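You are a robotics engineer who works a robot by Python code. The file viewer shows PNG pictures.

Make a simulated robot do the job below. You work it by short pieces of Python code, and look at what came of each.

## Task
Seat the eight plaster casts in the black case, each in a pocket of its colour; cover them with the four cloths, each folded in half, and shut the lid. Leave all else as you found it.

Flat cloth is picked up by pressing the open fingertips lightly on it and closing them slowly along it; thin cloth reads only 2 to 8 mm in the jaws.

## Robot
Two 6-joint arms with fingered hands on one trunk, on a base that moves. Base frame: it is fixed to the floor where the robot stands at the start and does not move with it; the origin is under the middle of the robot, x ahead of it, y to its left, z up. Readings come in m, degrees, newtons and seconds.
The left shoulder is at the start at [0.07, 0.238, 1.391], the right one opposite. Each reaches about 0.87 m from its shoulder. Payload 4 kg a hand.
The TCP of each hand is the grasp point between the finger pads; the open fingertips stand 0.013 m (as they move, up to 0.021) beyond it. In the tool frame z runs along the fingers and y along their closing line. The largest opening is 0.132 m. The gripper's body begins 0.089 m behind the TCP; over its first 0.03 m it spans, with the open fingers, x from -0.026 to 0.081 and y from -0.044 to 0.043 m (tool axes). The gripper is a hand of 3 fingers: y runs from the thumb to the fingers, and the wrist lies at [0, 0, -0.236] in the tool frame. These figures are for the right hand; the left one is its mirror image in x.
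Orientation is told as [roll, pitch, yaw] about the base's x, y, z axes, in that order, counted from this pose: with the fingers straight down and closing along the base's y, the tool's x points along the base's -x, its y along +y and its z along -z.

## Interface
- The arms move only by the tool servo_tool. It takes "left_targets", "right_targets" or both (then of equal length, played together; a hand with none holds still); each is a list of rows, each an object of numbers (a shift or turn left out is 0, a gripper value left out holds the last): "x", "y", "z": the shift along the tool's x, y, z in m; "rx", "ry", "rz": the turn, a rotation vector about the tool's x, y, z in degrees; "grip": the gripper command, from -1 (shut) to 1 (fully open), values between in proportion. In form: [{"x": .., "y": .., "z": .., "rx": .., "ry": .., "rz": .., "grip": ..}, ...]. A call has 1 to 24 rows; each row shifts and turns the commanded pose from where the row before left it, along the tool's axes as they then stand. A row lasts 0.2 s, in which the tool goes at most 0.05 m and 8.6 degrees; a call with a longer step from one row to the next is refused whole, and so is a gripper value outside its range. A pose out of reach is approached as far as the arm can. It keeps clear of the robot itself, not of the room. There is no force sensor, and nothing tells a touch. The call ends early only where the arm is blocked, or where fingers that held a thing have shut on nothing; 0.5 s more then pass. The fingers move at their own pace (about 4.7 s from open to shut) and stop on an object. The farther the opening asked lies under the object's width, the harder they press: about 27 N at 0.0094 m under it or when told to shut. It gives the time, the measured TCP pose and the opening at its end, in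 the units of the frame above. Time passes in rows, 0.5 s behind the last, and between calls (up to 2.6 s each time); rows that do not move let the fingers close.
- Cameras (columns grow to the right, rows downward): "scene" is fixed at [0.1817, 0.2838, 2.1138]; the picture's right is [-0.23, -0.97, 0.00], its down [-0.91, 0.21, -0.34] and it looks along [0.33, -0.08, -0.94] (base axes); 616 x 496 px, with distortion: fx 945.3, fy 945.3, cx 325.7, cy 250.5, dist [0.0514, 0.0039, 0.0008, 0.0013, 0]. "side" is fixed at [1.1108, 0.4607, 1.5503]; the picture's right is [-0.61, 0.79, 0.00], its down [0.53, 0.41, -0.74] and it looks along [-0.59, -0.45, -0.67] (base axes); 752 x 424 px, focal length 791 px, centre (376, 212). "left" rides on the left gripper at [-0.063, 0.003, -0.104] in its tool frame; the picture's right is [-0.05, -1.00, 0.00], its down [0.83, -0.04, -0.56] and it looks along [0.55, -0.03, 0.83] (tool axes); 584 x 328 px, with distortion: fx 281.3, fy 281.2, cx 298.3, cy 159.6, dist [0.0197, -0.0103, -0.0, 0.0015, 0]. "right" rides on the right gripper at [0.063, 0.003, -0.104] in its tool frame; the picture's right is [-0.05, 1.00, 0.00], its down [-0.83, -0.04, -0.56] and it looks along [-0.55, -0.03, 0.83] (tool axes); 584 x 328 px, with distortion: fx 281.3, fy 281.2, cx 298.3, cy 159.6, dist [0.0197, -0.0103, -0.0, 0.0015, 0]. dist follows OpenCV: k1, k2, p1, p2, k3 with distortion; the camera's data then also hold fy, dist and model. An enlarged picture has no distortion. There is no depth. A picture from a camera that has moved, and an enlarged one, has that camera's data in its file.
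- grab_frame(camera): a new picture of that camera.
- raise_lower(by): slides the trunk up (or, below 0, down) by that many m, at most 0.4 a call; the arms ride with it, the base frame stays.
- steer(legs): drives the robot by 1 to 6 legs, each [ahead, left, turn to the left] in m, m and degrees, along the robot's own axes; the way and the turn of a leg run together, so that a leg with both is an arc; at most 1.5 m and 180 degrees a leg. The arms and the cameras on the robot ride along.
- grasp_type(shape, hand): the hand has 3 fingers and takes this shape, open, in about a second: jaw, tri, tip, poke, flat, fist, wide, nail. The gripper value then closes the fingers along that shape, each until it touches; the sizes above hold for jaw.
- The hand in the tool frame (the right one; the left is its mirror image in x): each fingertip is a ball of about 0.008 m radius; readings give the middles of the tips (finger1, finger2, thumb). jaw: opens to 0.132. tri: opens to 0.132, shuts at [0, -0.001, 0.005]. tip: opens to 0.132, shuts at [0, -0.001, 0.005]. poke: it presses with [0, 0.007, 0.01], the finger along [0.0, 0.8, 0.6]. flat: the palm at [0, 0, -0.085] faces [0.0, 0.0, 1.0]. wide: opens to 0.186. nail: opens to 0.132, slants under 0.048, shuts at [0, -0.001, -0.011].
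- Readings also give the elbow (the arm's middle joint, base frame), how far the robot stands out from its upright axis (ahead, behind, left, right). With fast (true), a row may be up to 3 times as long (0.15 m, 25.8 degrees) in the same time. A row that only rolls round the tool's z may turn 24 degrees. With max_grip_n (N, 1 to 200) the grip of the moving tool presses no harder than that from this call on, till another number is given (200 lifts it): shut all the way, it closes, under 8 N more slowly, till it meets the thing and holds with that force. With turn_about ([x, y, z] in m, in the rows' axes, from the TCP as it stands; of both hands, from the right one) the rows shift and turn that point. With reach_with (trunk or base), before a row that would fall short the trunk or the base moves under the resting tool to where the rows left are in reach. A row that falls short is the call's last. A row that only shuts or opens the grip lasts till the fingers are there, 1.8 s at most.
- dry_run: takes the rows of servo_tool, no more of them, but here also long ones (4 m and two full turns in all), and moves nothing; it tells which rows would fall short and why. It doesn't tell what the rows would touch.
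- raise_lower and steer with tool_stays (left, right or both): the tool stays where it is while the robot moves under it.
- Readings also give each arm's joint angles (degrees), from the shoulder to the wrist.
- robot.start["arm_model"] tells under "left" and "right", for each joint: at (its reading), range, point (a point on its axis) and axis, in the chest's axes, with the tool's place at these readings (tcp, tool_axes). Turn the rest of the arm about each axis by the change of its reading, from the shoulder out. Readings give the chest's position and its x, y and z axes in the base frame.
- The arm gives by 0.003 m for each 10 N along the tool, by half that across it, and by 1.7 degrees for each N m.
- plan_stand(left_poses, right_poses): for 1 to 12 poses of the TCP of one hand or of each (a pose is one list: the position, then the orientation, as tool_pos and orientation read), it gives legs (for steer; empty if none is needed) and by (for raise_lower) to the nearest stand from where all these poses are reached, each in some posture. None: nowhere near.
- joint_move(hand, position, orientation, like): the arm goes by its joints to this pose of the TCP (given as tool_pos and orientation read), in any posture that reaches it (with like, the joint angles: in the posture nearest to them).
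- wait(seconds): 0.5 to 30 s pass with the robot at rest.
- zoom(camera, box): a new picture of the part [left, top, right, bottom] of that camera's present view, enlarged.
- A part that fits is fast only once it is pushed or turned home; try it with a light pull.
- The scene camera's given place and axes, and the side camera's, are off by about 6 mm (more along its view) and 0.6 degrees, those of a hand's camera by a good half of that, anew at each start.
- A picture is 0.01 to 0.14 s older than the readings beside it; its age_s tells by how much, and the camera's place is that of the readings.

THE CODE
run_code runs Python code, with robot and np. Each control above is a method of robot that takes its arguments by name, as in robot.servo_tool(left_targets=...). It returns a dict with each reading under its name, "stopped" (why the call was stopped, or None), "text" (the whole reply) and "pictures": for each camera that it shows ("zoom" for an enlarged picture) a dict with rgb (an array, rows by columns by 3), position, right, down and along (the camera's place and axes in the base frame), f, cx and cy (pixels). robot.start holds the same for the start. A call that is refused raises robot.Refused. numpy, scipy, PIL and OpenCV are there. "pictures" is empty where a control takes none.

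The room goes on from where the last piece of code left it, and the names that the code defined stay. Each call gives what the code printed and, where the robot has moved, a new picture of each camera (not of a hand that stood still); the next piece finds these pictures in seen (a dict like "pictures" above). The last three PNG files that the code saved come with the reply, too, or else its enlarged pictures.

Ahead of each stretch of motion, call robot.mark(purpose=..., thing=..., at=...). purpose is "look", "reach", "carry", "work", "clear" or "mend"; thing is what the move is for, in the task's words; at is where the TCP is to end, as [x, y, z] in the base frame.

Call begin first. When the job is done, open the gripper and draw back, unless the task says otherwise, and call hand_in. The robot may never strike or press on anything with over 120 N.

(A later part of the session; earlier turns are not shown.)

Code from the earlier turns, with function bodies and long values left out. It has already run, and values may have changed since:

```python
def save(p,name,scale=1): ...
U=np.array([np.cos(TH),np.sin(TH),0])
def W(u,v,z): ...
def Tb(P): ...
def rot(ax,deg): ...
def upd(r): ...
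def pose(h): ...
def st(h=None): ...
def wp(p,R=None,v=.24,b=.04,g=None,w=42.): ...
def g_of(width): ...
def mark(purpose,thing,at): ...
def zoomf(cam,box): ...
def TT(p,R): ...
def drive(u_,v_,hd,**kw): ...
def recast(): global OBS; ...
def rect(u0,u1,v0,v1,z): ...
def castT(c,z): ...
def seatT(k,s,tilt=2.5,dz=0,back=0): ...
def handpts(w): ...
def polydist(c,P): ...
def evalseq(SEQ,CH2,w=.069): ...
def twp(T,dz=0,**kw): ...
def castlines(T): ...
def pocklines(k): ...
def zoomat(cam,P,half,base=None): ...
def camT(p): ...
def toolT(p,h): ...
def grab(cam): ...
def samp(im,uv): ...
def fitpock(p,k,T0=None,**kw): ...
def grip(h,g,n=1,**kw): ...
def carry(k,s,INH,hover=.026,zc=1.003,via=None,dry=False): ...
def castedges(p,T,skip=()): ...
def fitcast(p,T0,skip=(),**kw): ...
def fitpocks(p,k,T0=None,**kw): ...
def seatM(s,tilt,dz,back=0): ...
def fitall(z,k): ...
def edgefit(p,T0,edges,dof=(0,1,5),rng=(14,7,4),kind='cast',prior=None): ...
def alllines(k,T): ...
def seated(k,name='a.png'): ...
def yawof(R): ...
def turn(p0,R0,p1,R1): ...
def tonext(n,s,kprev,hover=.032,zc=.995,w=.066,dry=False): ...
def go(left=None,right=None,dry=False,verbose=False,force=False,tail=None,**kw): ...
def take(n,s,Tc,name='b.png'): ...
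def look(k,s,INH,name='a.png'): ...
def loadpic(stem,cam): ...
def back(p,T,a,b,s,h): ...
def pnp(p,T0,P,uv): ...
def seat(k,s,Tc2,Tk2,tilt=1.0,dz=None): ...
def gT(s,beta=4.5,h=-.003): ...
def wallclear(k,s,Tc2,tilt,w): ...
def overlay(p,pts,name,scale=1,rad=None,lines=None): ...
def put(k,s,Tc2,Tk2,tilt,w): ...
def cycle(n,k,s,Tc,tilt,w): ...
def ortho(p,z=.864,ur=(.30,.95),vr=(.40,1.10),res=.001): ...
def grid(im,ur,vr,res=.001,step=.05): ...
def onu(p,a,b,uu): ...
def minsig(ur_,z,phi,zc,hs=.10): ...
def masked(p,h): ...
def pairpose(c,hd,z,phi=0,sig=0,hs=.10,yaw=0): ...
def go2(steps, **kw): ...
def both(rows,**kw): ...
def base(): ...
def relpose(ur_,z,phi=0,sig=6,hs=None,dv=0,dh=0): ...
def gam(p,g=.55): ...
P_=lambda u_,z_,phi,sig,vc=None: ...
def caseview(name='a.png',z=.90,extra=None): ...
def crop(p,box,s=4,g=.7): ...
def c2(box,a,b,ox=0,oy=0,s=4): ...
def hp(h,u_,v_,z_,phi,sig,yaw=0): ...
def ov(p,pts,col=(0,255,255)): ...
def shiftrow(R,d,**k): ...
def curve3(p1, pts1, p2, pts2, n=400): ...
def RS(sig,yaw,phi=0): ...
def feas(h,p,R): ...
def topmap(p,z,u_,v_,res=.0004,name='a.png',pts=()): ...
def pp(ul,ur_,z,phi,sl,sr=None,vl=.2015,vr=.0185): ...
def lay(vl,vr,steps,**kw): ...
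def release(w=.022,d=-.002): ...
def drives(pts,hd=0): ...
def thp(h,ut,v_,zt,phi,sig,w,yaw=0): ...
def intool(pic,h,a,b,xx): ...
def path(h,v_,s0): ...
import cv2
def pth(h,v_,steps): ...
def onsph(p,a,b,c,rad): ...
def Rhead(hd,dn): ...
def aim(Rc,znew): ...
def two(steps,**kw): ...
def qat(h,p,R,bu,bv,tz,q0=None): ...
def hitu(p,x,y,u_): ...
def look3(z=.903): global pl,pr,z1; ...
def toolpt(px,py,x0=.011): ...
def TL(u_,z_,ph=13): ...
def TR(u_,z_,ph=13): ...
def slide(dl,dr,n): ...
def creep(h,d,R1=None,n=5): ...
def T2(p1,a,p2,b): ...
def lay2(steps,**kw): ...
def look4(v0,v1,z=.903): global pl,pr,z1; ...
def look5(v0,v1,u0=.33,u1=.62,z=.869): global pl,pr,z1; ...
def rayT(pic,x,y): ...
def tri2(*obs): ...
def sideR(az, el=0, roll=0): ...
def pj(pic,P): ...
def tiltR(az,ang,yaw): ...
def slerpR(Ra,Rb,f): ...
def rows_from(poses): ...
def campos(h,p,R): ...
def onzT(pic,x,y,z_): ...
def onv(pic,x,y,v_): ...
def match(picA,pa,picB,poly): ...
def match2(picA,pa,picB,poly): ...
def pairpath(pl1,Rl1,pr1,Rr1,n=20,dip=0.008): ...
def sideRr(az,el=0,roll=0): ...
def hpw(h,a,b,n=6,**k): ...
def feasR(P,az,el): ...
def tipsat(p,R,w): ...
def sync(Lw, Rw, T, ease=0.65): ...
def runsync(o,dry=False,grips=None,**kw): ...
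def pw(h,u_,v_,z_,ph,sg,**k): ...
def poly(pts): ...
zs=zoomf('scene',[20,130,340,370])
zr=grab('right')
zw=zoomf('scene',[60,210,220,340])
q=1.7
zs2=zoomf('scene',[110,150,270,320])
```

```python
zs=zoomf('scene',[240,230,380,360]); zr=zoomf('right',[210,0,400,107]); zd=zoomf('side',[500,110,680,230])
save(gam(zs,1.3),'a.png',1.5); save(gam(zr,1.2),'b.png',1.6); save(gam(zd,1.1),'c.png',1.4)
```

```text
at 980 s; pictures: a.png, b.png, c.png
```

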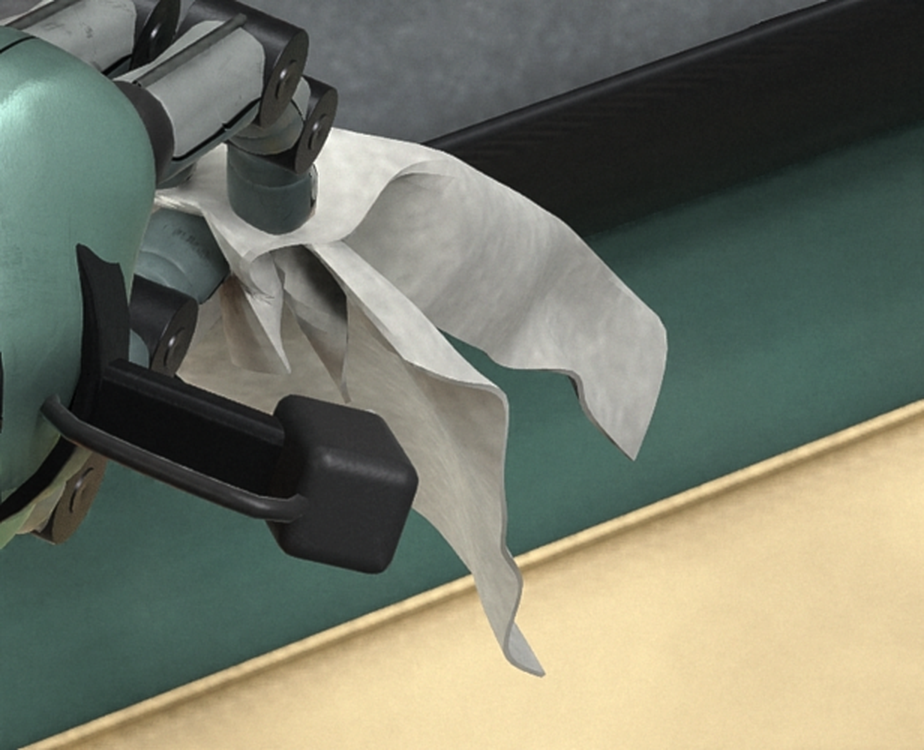

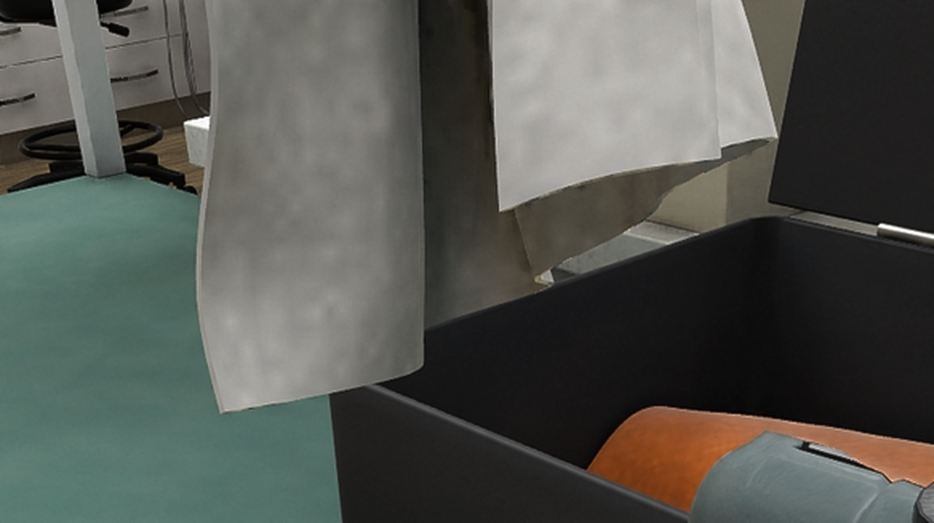

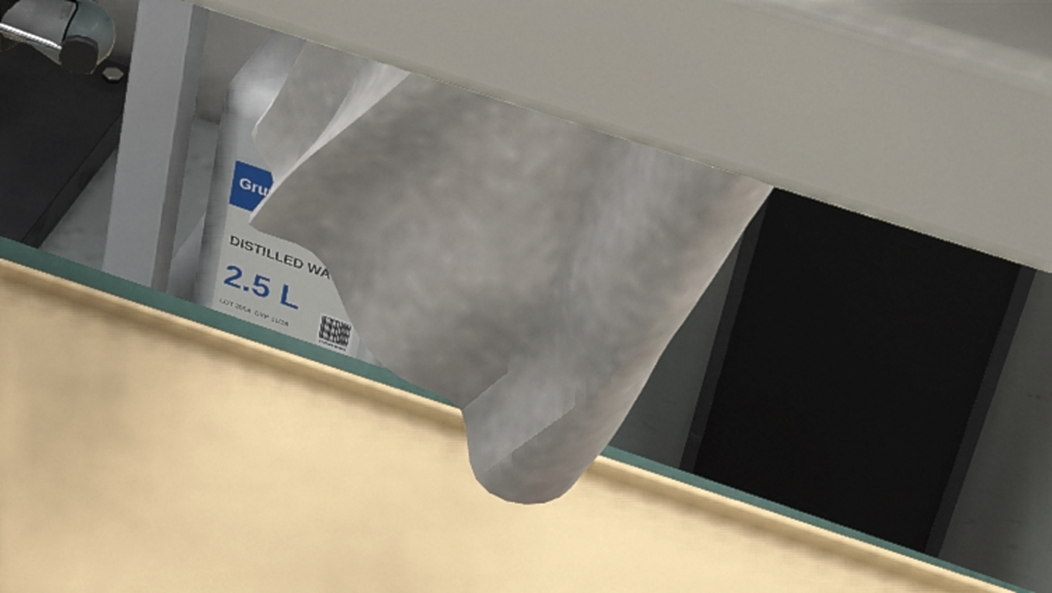

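```python
k=1.5;q=1.6
print('near',tri2((zs,543/k,675/k),(zr,221/q,413/q)))
print('far',tri2((zs,635/k,460/k),(zr,500/q,211/q)), tri2((zs,635/k,460/k),(zd,250/1.4,222/1.4)))
h1=[(x/k,y/k) for x,y in [(543,675),(508,655),(512,620),(520,575),(503,545),(507,400)]]
for p in [(205,350),(197,280),(205,180),(210,60)]: print('near hem',p,match2(zr,(p[0]/q,p[1]/q),zs,h1))
l1=[(x/k,y/k) for x,y in [(543,675),(535,650),(515,622)]]
print('near low',match2(zr,(422/q,365/q),zs,l1))
l2=[(x/k,y/k) for x,y in [(635,460),(655,410),(666,350),(660,320),(600,260)]]
for p in [(600,178),(720,158),(776,138)]: print('far low',p,match2(zr,(p[0]/q,p[1]/q),zs,l2))
h2=[(x/k,y/k) for x,y in [(635,460),(600,428),(580,400),(572,373),(500,362)]]
for p in [(496,120),(490,20)]: print('far hem',p,match2(zr,(p[0]/q,p[1]/q),zs,h2))
```

```text
near (array([0.4737, 0.1755, 1.0357]), [1.9, 1.9])
far (array([0.5022, 0.145 , 1.0634]), [1.4, 1.4]) (array([0.5123, 0.1349, 1.0357]), [6.2, 6.2])
near hem (205, 350) (array([0.4721, 0.1759, 1.0452]), [1.1, 1.1], array([362., 450.]))
near hem (197, 280) (array([0.4718, 0.1768, 1.0546]), [0.0, 0.0], array([359., 448.]))
near hem (205, 180) (array([0.4775, 0.1805, 1.0662]), [0.0, 0.0], array([340., 425.]))
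near hem (210, 60) (array([0.4796, 0.1785, 1.081 ]), [0.0, 0.0], array([343., 403.]))
near low (array([0.4959, 0.1713, 1.0343]), [8.7, 8.7], array([343., 415.]))
far low (600, 178) (array([0.5108, 0.137 , 1.0666]), [0.0, 0.0], array([437., 273.]))
far low (720, 158) (array([0.5258, 0.1298, 1.0673]), [0.0, 0.0], array([441., 220.]))
far low (776, 138) (array([0.5443, 0.1356, 1.0657]), [0.2, 0.2], array([401., 174.]))
far hem (496, 120) (array([0.5004, 0.1454, 1.0743]), [0.0, 0.0], array([423., 307.]))
far hem (490, 20) (array([0.5032, 0.1492, 1.0849]), [0.0, 0.0], array([408., 292.]))
at 980 s; pictures: none, as the robot has not moved
```

```python
Rg=sideRr(43,0,0); Rg=rot(Rg[:,2],14)@Rg
mark('mend','white cloth',W(.49,.178,1.056))
go(right=[wp(W(.447,.160,1.056),Rg,v=.1,g=g_of(.028))])
```

```text
right 5 rows; ik err 0.0000 margin 15 q2min -8 q4min 83 |q6|min 43 step 3 shelf 0.432 end [ -1.  -8.   0.  84.  89. -43.   4.]
right at [0.4465 0.1599 1.056 ] err mm [-0.5 -0.1  0. ] w 0.0296 t 981.6
at 982 s; pictures: scene, right, side
```

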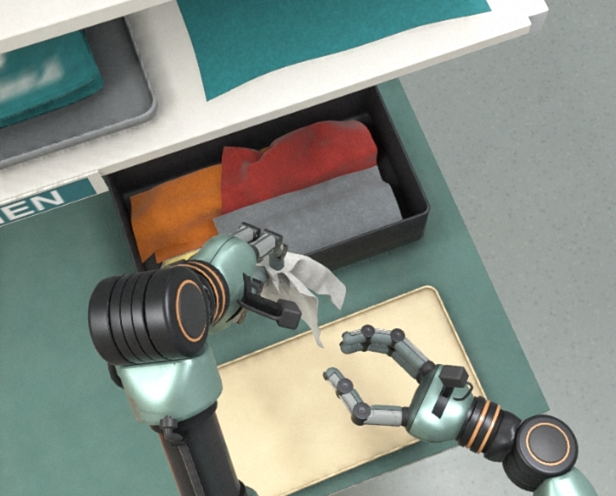

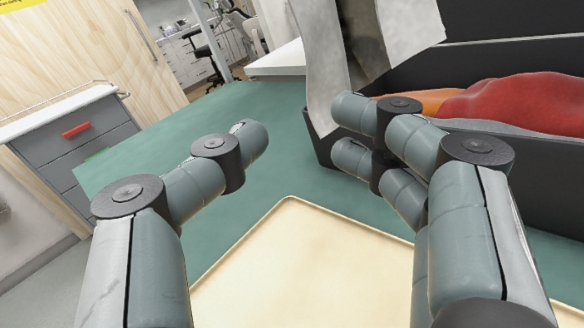

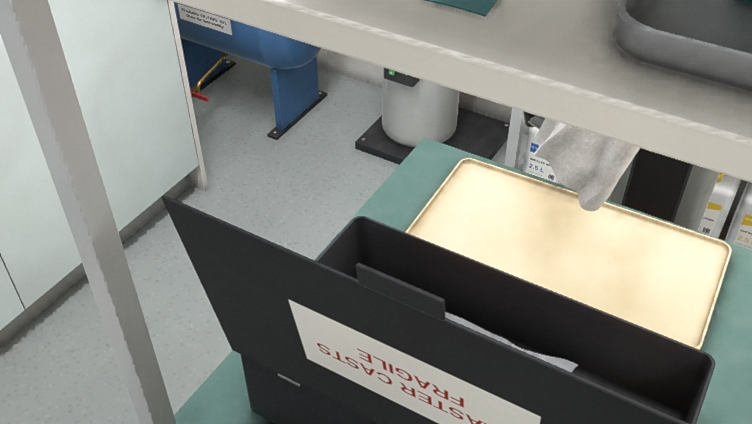

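```python
zs=zoomf('scene',[260,260,390,390]); zr=zoomf('right',[190,0,430,180])
A=gam(zs,1.2)['rgb'].copy()
for P,c in (((.49,.178,1.056),(0,255,255)),):
    for t_ in tipsat(W(*P),Rg,.028):
        x=pj(zs,t_);r_=int(.008*zs['f']/np.linalg.norm(t_-zs['position']));cv2.circle(A,(int(x[0]),int(x[1])),r_,c,1)
save(A,'a.png',1.5); save(gam(zr,1.1),'b.png',1.6)
```

```text
at 983 s; pictures: a.png, b.png
```

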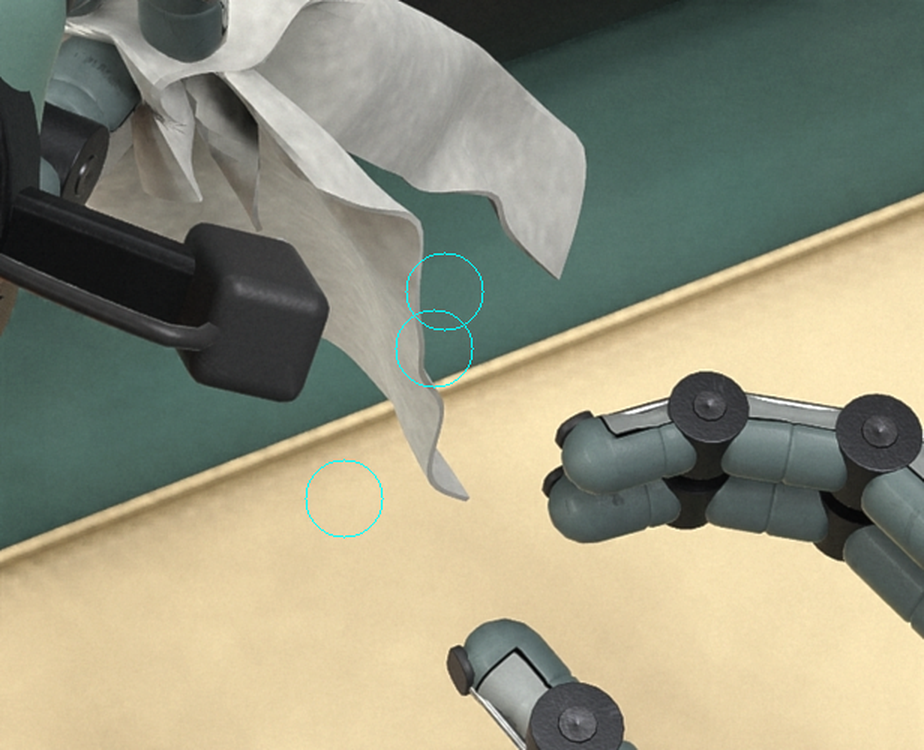

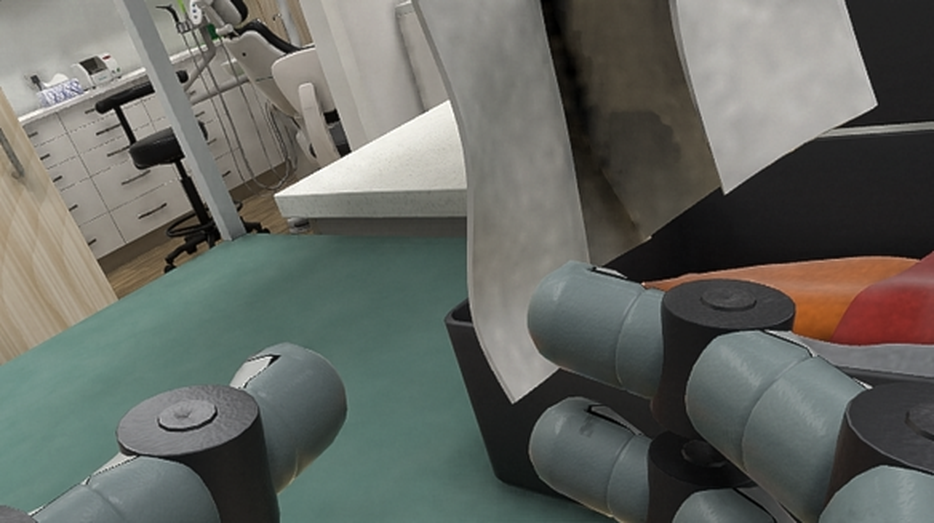

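```python
print(tri2((zs,467/1.5,498/1.5),(zr,514/1.6,403/1.6)))
go(right=[wp(W(.485,.176,1.056),Rg,v=.05,b=.003),wp(W(.488,.180,1.056),Rg,v=.008,g=-1.)],tail=[dict(grip=-1.)]*2)
zs=zoomf('scene',[260,260,390,390]); zr=zoomf('right',[190,20,430,220])
save(gam(zs,1.2),'a.png',1.5); save(gam(zr,1.1),'b.png',1.6)
```

```text
(array([0.4744, 0.1732, 1.0358]), [1.4, 1.4])
right 8 rows; ik err 0.0000 margin 14 q2min -9 q4min 74 |q6|min 41 step 2 shelf 0.413 end [  7.  -9.   0.  74.  90. -41.   1.]
right at [0.4879 0.1792 1.0553] err mm [-0.1 -0.8 -0.7] w 0.0 t 986.2
at 987 s; pictures: scene, right, side, a.png, b.png
```

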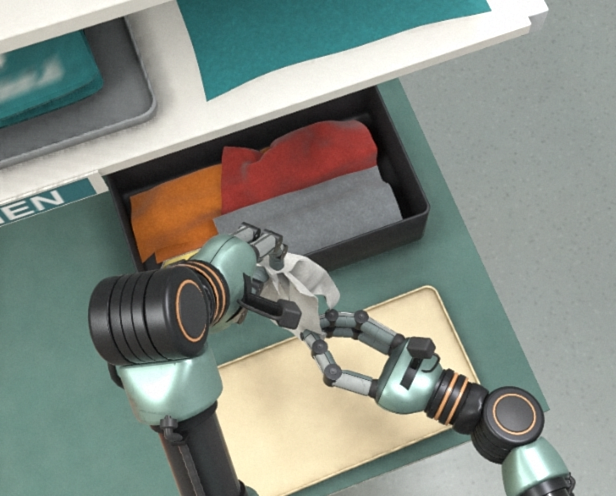

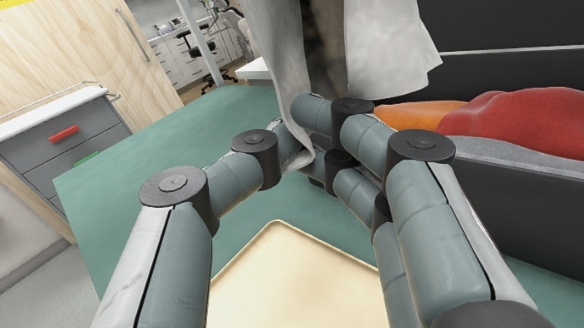

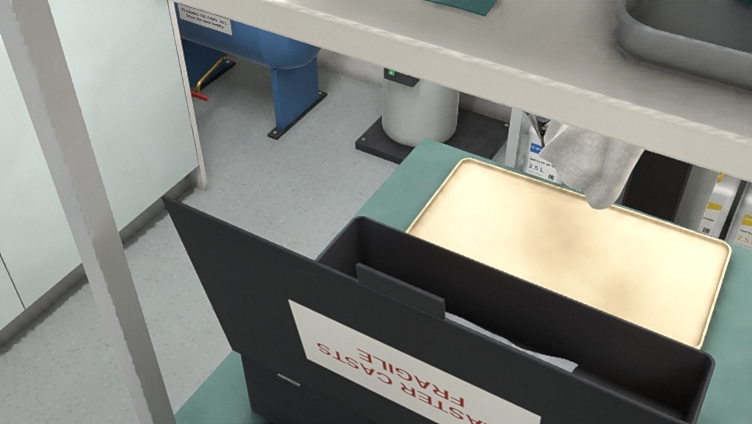

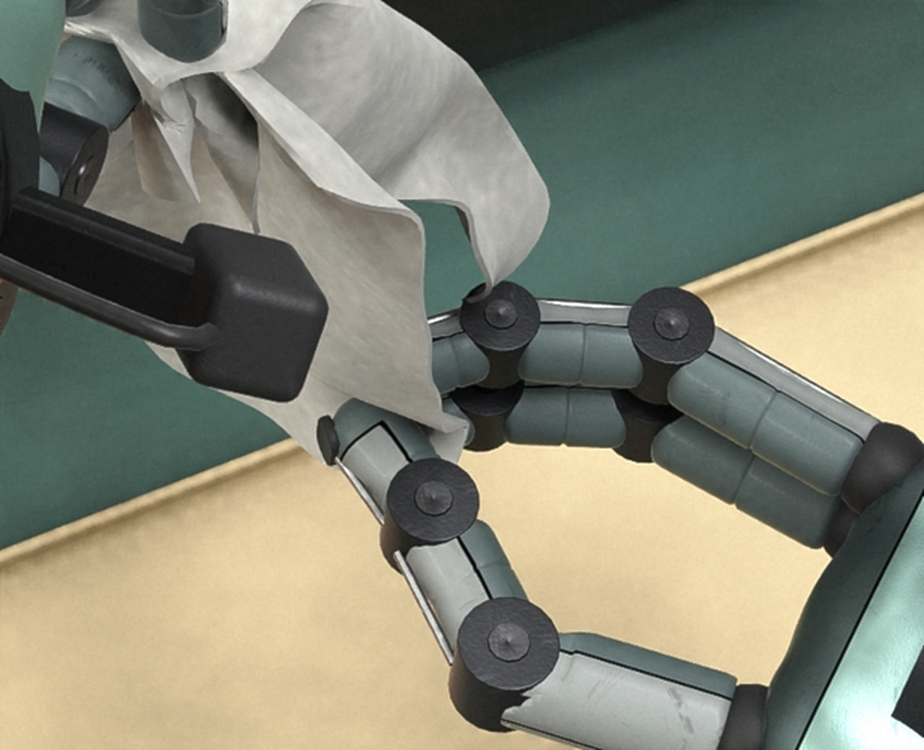

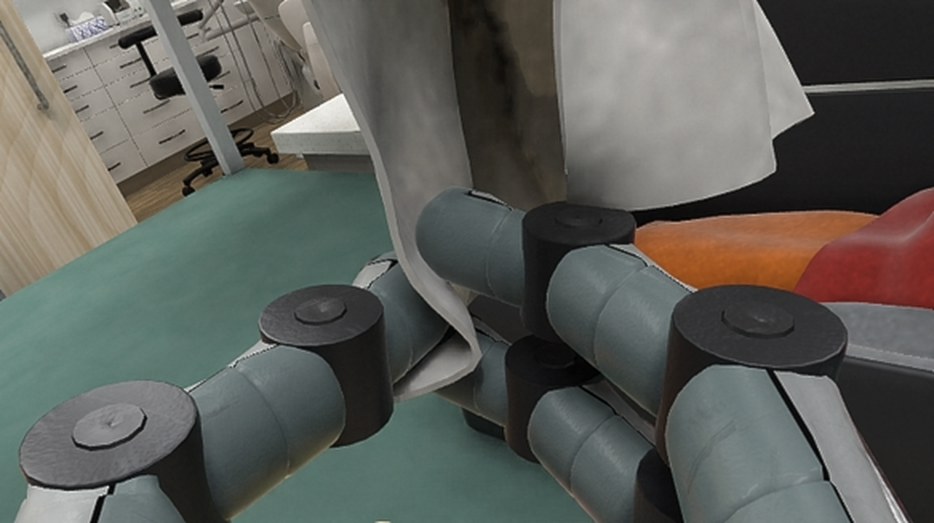

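```python
pr_,Rr_=pose('right')
a0=np.array((.529,.215,1.2256,22,26,-40.)); a1=np.array((.53,.272,1.175,22,10,-75.))
pr1,Rr1=hp('right',.53,.115,1.205,28,23,-20)
d0=hp('left',*a0)[0]-pr_; d1=hp('left',*a1)[0]-pr1
Lw=[];Rw=[]
for f in np.linspace(0,1,9)[1:]:
    pl,Rl=hp('left',*(a0+(a1-a0)*f))
    dd=(1-f)*d0/np.linalg.norm(d0)+f*d1/np.linalg.norm(d1); dd/=np.linalg.norm(dd)
    Ln=np.linalg.norm(d0)+(np.linalg.norm(d1)-np.linalg.norm(d0))*min(1,2*f)
    Lw.append(wp(pl,Rl)); Rw.append(wp(pl-dd*Ln,slerpR(Rr_,Rr1,f)))
    print(round(f,2),Tb(pl).round(3),Tb(pl-dd*Ln).round(3),round(Ln,3))
mark('mend','white cloth',pr1)
o=sync(Lw,Rw,3.2,.4); runsync(o)
```

```text
0.12 [0.529 0.222 1.219] [0.49  0.164 1.06 ] 0.174
0.25 [0.529 0.229 1.213] [0.493 0.145 1.071] 0.169
0.38 [0.529 0.236 1.207] [0.497 0.126 1.089] 0.165
0.5 [0.53  0.244 1.2  ] [0.504 0.111 1.115] 0.16
0.62 [0.53  0.251 1.194] [0.511 0.101 1.142] 0.16
0.75 [0.53  0.258 1.188] [0.518 0.1   1.168] 0.16
0.88 [0.53  0.265 1.181] [0.525 0.105 1.189] 0.16
1.0 [0.53  0.272 1.175] [0.53  0.115 1.205] 0.16
left 16 rows; ik err 0.0000 margin 7 q2min -16 q4min 81 |q6|min 102 step 3 shelf 0.151 end [  42.  -16.    0.   82.   -5. -102.  -71.]
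right 16 rows; ik err 0.0000 margin 11 q2min -12 q4min 77 |q6|min 42 step 6 shelf 0.172 end [  40.  -12.    0.   89.   11. -100.   25.]
{'left': (np.float64(0.006), np.float64(2.9)), 'right': (np.float64(0.018), np.float64(5.3))}
left T [0.5304 0.2725 1.1752] ori [15.2, 18.8, -157.1] w 0.0 q [41.9, -16.8, 0.0, 83.7, -6.4, -103.0, -70.7]
right T [0.5297 0.1144 1.2058] ori [21.7, 29.1, -91.2] w 0.0 q [39.9, -12.0, 0.0, 90.2, 11.6, -100.9, 24.6]
t 991.1 base [-0.1515, 0.1676, 7.4] chest [-0.1487, 0.1692, 1.4406]
at 991 s; pictures: scene, right, left, side
```

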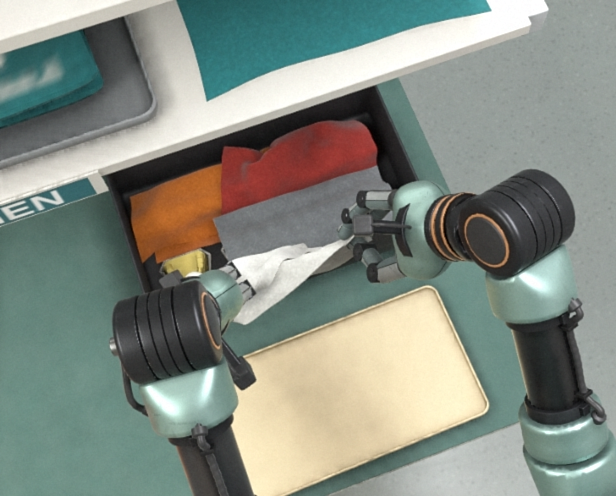

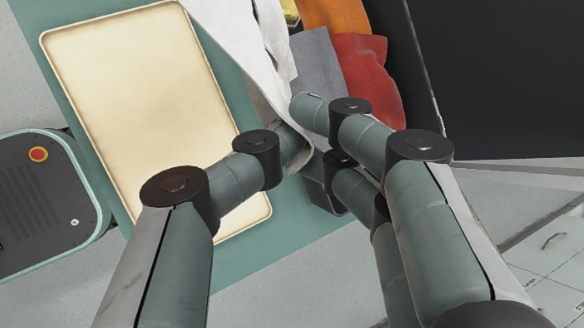

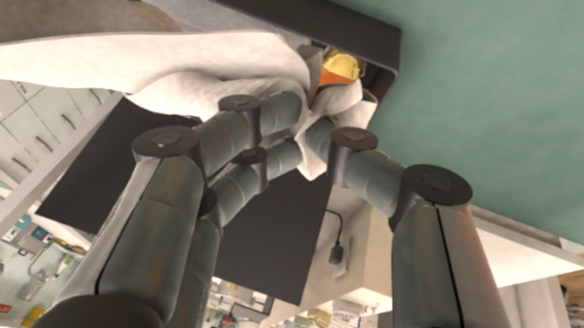

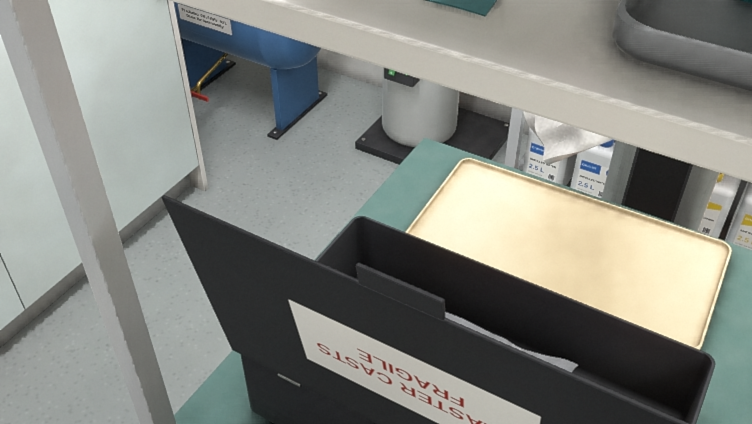

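```python
pl_,Rl_=pose('left'); Rf=sideR(-52,3)
L=[wp(W(.525,.245,1.115),rot(U,-14)@Rl_,v=.08,b=.003),wp(W(.523,.249,1.117),rot(U,-16)@Rl_,v=.005,g=g_of(.045),b=.002),wp(W(.49,.295,1.115),slerpR(rot(U,-16)@Rl_,Rf,.3),v=.12),wp(W(.44,.275,1.04),Rf,v=.15)]
mark('mend','white cloth',W(.44,.275,1.04))
go(left=L)
```

```text
left 25 rows; ik err 0.0000 margin 7 q2min -16 q4min 79 |q6|min 53 step 8 shelf 0.158 end [  3.   5.   0.  79.  98. -53.  -7.]
left at [0.44   0.2741 1.0391] err mm [ 0.  -0.9 -0.9] w 0.0474 t 997.8
at 998 s; pictures: scene, left, side
```

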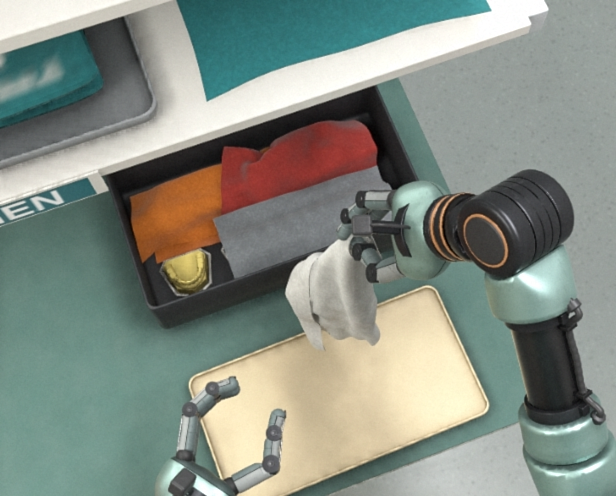

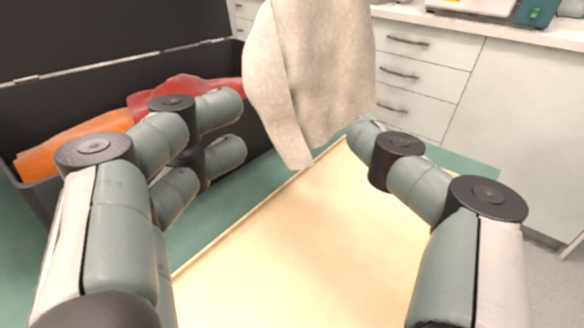

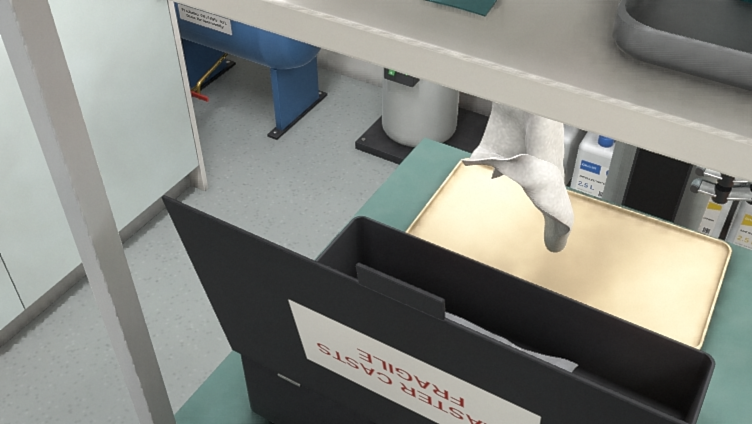

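```python
zs=zoomf('scene',[265,220,415,365]); zl=zoomf('left',[190,0,430,190]); zd=zoomf('side',[430,90,640,265])
save(gam(zs,1.3),'a.png',1.5); save(gam(zl,1.5),'b.png',1.6); save(gam(zd,1.2),'c.png',1.5)
```

```text
at 1001 s; pictures: a.png, b.png, c.png
```

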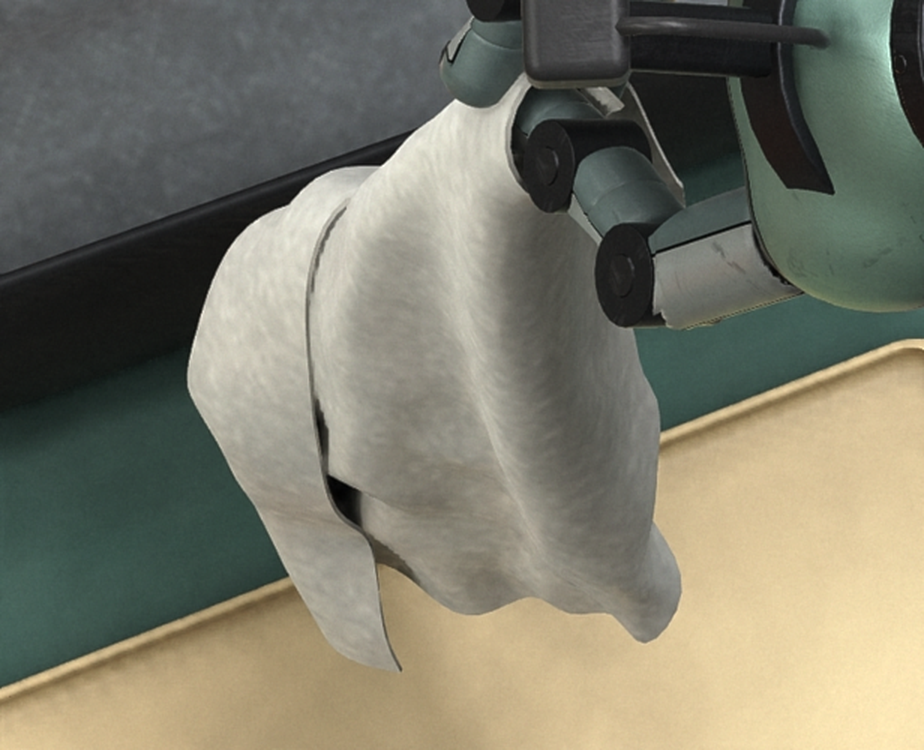

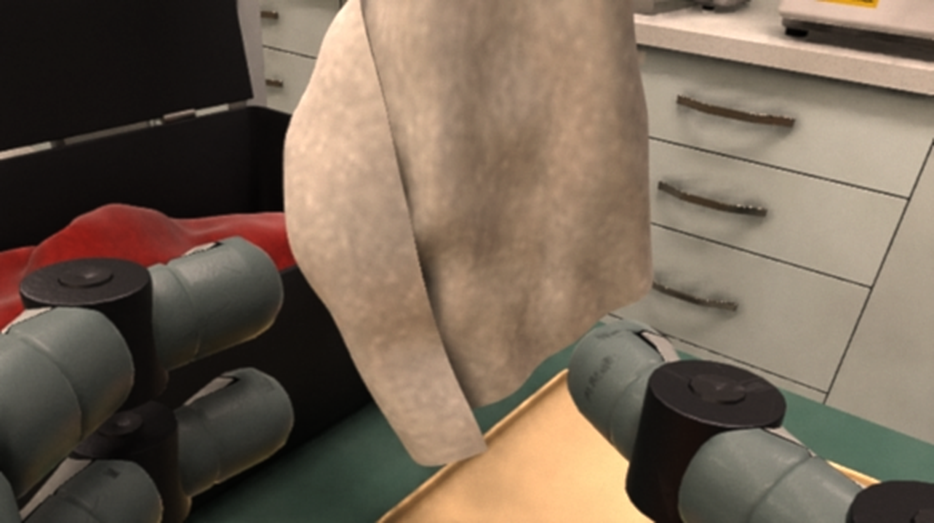

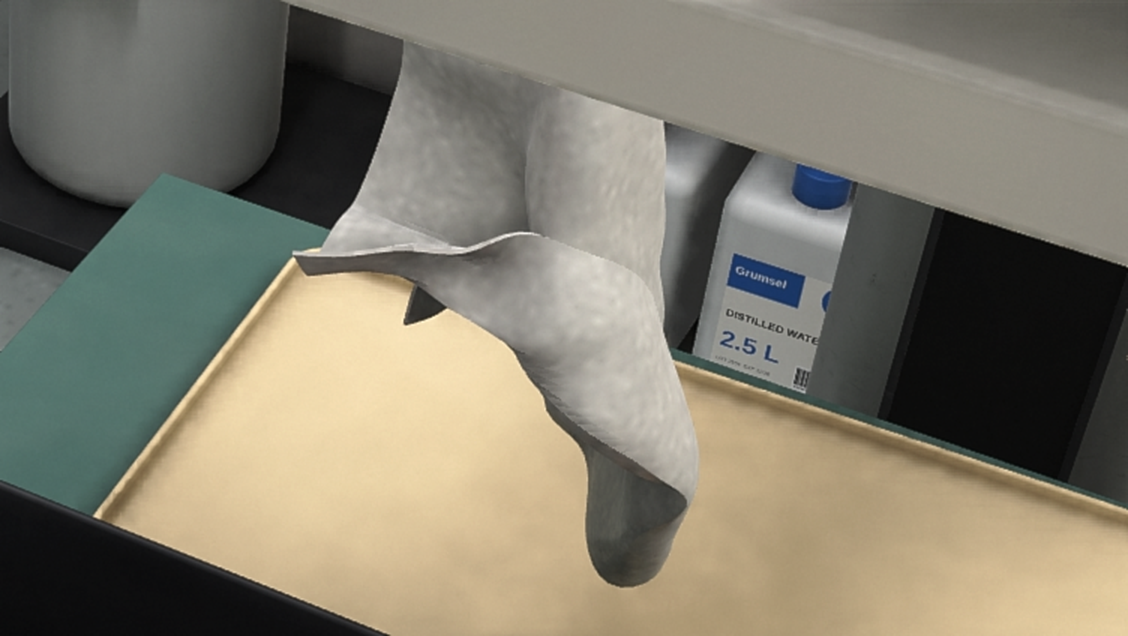

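```python
k=1.5;q=1.6
pp=Tb(pose('right')[0])
def d_(r): return r, round(float(np.linalg.norm(r[0]-pp)),3)
print('P1',d_(tri2((zs,402/k,670/k),(zl,486/q,452/q))))
P1=tri2((zs,402/k,670/k),(zl,486/q,452/q))[0]; print(' in side',pj(zd,W(*P1))*1.5)
print('P3',d_(tri2((zs,645/k,642/k),(zd,405/1.5,323/1.5))),d_(tri2((zs,645/k,642/k),(zl,648/q,292/q))))
for nm,(x,y) in dict(P2=(295,255),bottom=(625,586),tube=(688,497),hem1=(530,233),P3=(405,323)).items():
    o_,dv=rayT(zd,x/1.5,y/1.5); out=[]
    for z_ in (1.1,1.05,1.0,.95):
        P=o_+dv*(z_-o_[2])/dv[2]; out.append((Tb(P).round(3).tolist(),(pj(zs,P)*k).round().tolist(),(pj(zl,P)*q).round().tolist()))
    print(nm); [print('   ',o) for o in out]
save(gam(grab('right'),1.1),'a.png',1.6)
```

```text
P1 ((array([0.4953, 0.1625, 0.9329]), [0.1, 0.1]), 0.279)
 in side [639.9387 500.2222]
P3 ((array([0.4793, 0.0905, 0.9559]), [16.7, 16.7]), 0.256) ((array([0.4676, 0.1112, 0.9887]), [0.4, 0.4]), 0.226)
P2
    ([0.634, 0.097, 1.1], [450.0, -173.0], [323.0, -126.0])
    ([0.575, 0.073, 1.05], [638.0, 97.0], [475.0, 38.0])
    ([0.517, 0.049, 1.0], [815.0, 352.0], [610.0, 183.0])
    ([0.458, 0.025, 0.95], [984.0, 594.0], [731.0, 313.0])
bottom
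    ([0.703, 0.211, 1.1], [-125.0, -269.0], [-78.0, -146.0])
    ([0.652, 0.199, 1.05], [14.0, -10.0], [79.0, 45.0])
    ([0.601, 0.188, 1.0], [146.0, 236.0], [221.0, 217.0])
    ([0.551, 0.176, 0.95], [271.0, 468.0], [349.0, 373.0])
tube
    ([0.669, 0.213, 1.1], [-86.0, -137.0], [-31.0, -141.0])
    ([0.614, 0.201, 1.05], [58.0, 136.0], [141.0, 66.0])
    ([0.56, 0.19, 1.0], [195.0, 395.0], [298.0, 253.0])
    ([0.505, 0.179, 0.95], [325.0, 640.0], [440.0, 423.0])
hem1
    ([0.596, 0.145, 1.1], [311.0, 43.0], [303.0, -122.0])
    ([0.533, 0.126, 1.05], [490.0, 335.0], [486.0, 76.0])
    ([0.471, 0.107, 1.0], [660.0, 612.0], [651.0, 255.0])
    ([0.408, 0.088, 0.95], [822.0, 876.0], [801.0, 418.0])
P3
    ([0.644, 0.132, 1.1], [290.0, -162.0], [232.0, -130.0])
    ([0.587, 0.111, 1.05], [464.0, 108.0], [390.0, 45.0])
    ([0.53, 0.091, 1.0], [629.0, 364.0], [532.0, 201.0])
    ([0.473, 0.071, 0.95], [786.0, 607.0], [659.0, 341.0])
at 1001 s; pictures: a.png
```

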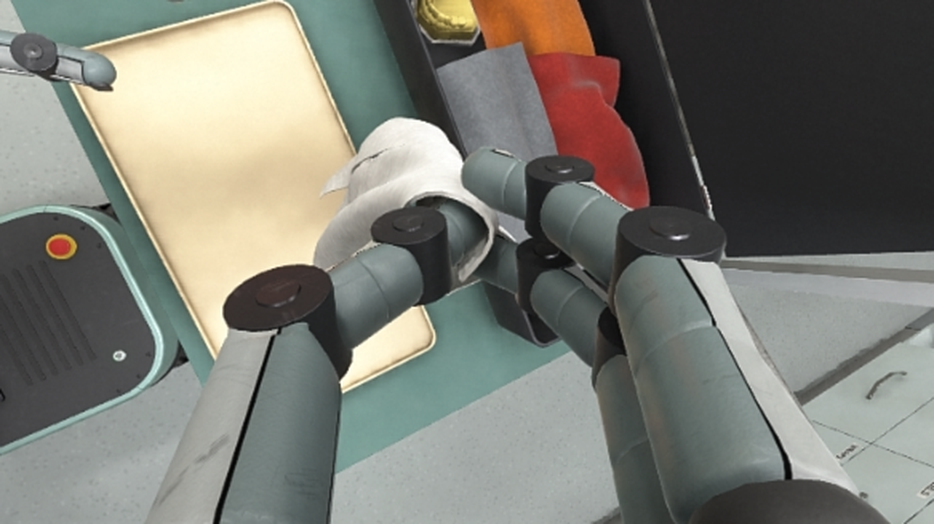

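```python
go(right=hpw('right',(.53,.115,1.205,28,23,-20),(.525,.163,1.225,15,32,-152),n=6,v=.1,w=32))
```

```text
right 23 rows; ik err 0.0000 margin 6 q2min -12 q4min 74 |q6|min 100 step 7 shelf 0.127 end [  50.  -12.    0.   74.   23. -105.  166.]
right at [0.5252 0.1629 1.2248] err mm [ 0.2 -0.1 -0.2] w 0.0 t 1005.9
at 1006 s; pictures: scene, right, side
```

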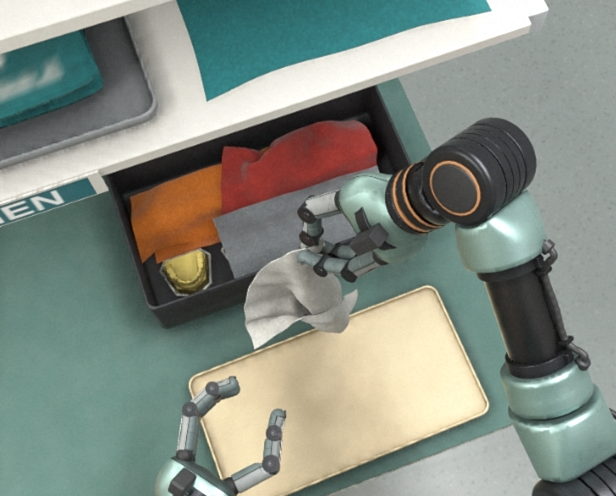

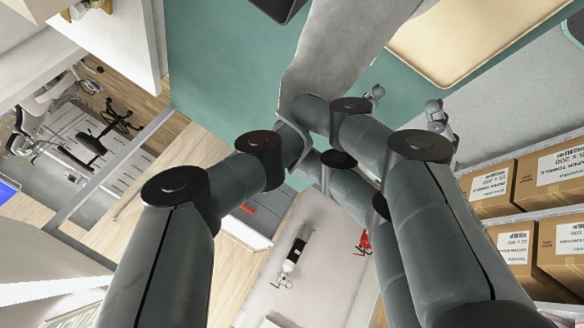

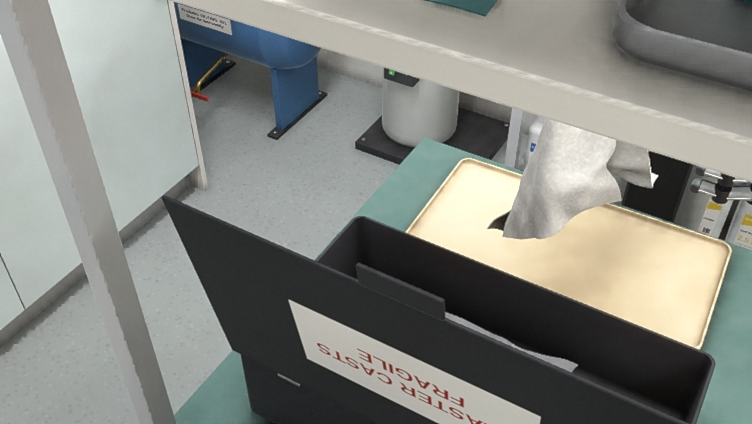

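```python
zs=zoomf('scene',[245,225,395,370]); zl=zoomf('left',[170,0,430,190]); zd=zoomf('side',[460,100,670,275])
save(gam(zs,1.3),'a.png',1.5); save(gam(zl,1.5),'b.png',1.6); save(gam(zd,1.2),'c.png',1.5)
```

```text
at 1008 s; pictures: a.png, b.png, c.png
```

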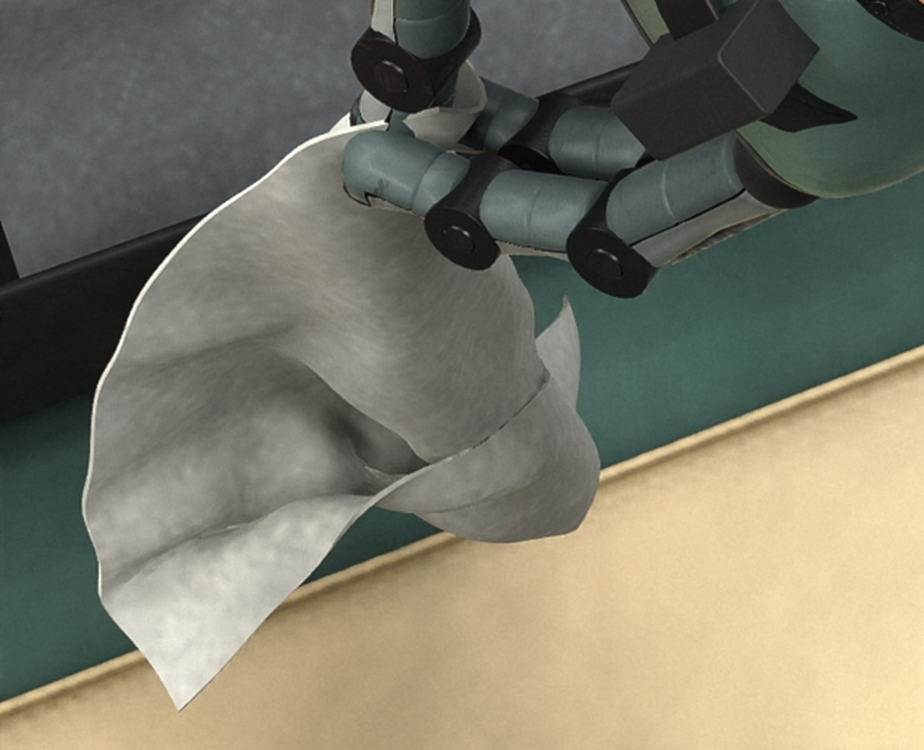

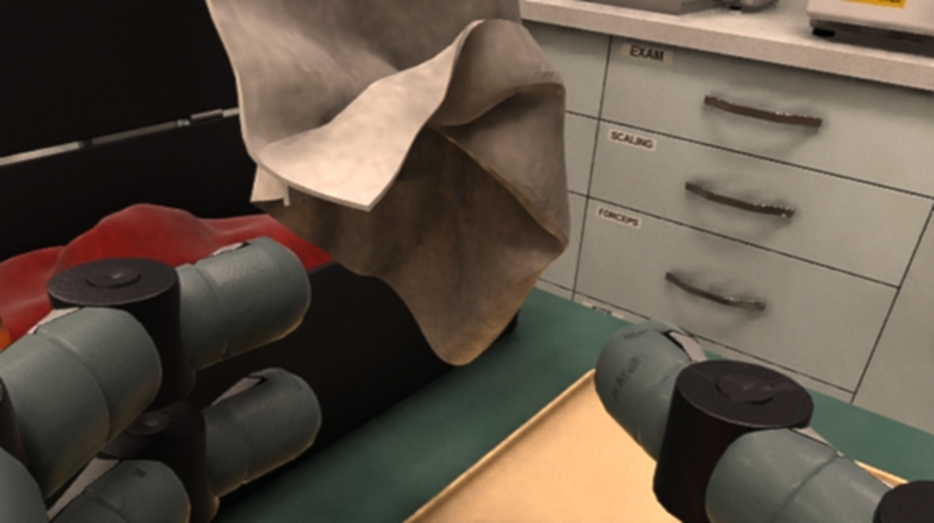

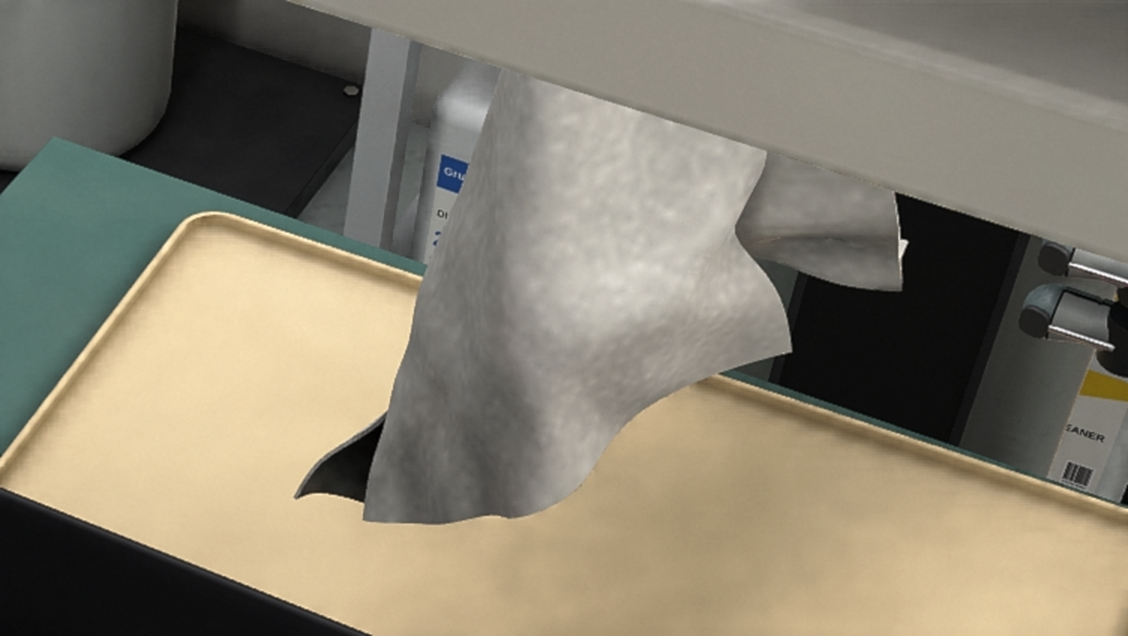

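```python
k=1.5;q=1.6
pp=Tb(pose('right')[0])
print('P2',d_(tri2((zs,180/k,710/k),(zl,369/q,209/q))),d_(tri2((zs,180/k,710/k),(zd,907/k,241/k))))
print('P3',d_(tri2((zd,791/k,352/k),(zl,251/q,201/q))),d_(tri2((zd,791/k,352/k),(zl,287/q,205/q))))
print('elbow',d_(tri2((zd,901/k,290/k),(zl,256/q,158/q))),d_(tri2((zd,901/k,290/k),(zs,102/k,600/k))),d_(tri2((zd,901/k,290/k),(zl,287/q,205/q))),d_(tri2((zd,901/k,290/k),(zl,251/q,201/q))))
print('P1',d_(tri2((zd,296/k,497/k),(zs,567/k,297/k))))
for nm,(x,y) in dict(P3=(791,352),hem=(770,280),notch=(737,232),low=(700,380),low2=(630,420)).items():
    o_,dv=rayT(zd,x/1.5,y/1.5); out=[]
    for z_ in (1.08,1.05,1.02,.99):
        P=o_+dv*(z_-o_[2])/dv[2]; out.append((Tb(P).round(3).tolist(),(pj(zs,P)*k).round().tolist(),(pj(zl,P)*q).round().tolist()))
    print(nm); [print('   ',o) for o in out]
zl4=zoomf('left',[215,30,335,120]); save(gam(zl4,1.2),'a.png',1.6)
```

```text
P2 ((array([0.4814, 0.2465, 1.05  ]), [2.8, 2.8]), 0.199) ((array([0.4799, 0.2467, 1.0464]), [1.9, 1.9]), 0.202)
P3 ((array([0.5335, 0.2355, 1.0375]), [2.5, 2.5]), 0.201) ((array([0.5275, 0.2325, 1.0352]), [0.6, 0.6]), 0.202)
elbow ((array([0.5117, 0.2533, 1.0547]), [0.9, 0.9]), 0.193) ((array([0.5086, 0.2532, 1.0515]), [0.5, 0.5]), 0.196) ((array([0.5028, 0.253 , 1.0473]), [0.2, 0.2]), 0.2) ((array([0.508 , 0.2554, 1.0492]), [2.4, 2.4]), 0.199)
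P1 ((array([0.5678, 0.1158, 0.9553]), [3.0, 3.0]), 0.277)
P3
    ([0.583, 0.24, 1.08], [35.0, 244.0], [89.0, -24.0])
    ([0.546, 0.235, 1.05], [120.0, 423.0], [219.0, 132.0])
    ([0.51, 0.231, 1.02], [203.0, 598.0], [345.0, 282.0])
    ([0.473, 0.226, 0.99], [284.0, 767.0], [465.0, 426.0])
hem
    ([0.558, 0.227, 1.08], [126.0, 323.0], [197.0, -15.0])
    ([0.52, 0.222, 1.05], [217.0, 507.0], [335.0, 144.0])
    ([0.482, 0.216, 1.02], [305.0, 686.0], [466.0, 297.0])
    ([0.443, 0.21, 0.99], [390.0, 860.0], [593.0, 444.0])
notch
    ([0.544, 0.214, 1.08], [205.0, 362.0], [282.0, -12.0])
    ([0.504, 0.207, 1.05], [300.0, 549.0], [421.0, 146.0])
    ([0.465, 0.201, 1.02], [392.0, 730.0], [555.0, 298.0])
    ([0.426, 0.195, 0.99], [481.0, 907.0], [684.0, 443.0])
low
    ([0.604, 0.224, 1.08], [72.0, 135.0], [100.0, -38.0])
    ([0.569, 0.218, 1.05], [159.0, 308.0], [217.0, 102.0])
    ([0.534, 0.212, 1.02], [243.0, 476.0], [329.0, 235.0])
    ([0.498, 0.207, 0.99], [324.0, 639.0], [436.0, 362.0])
low2
    ([0.627, 0.214, 1.08], [81.0, 33.0], [87.0, -48.0])
    ([0.593, 0.207, 1.05], [168.0, 200.0], [195.0, 80.0])
    ([0.559, 0.201, 1.02], [251.0, 361.0], [297.0, 202.0])
    ([0.525, 0.195, 0.99], [332.0, 518.0], [394.0, 318.0])
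at 1009 s; pictures: a.png
```

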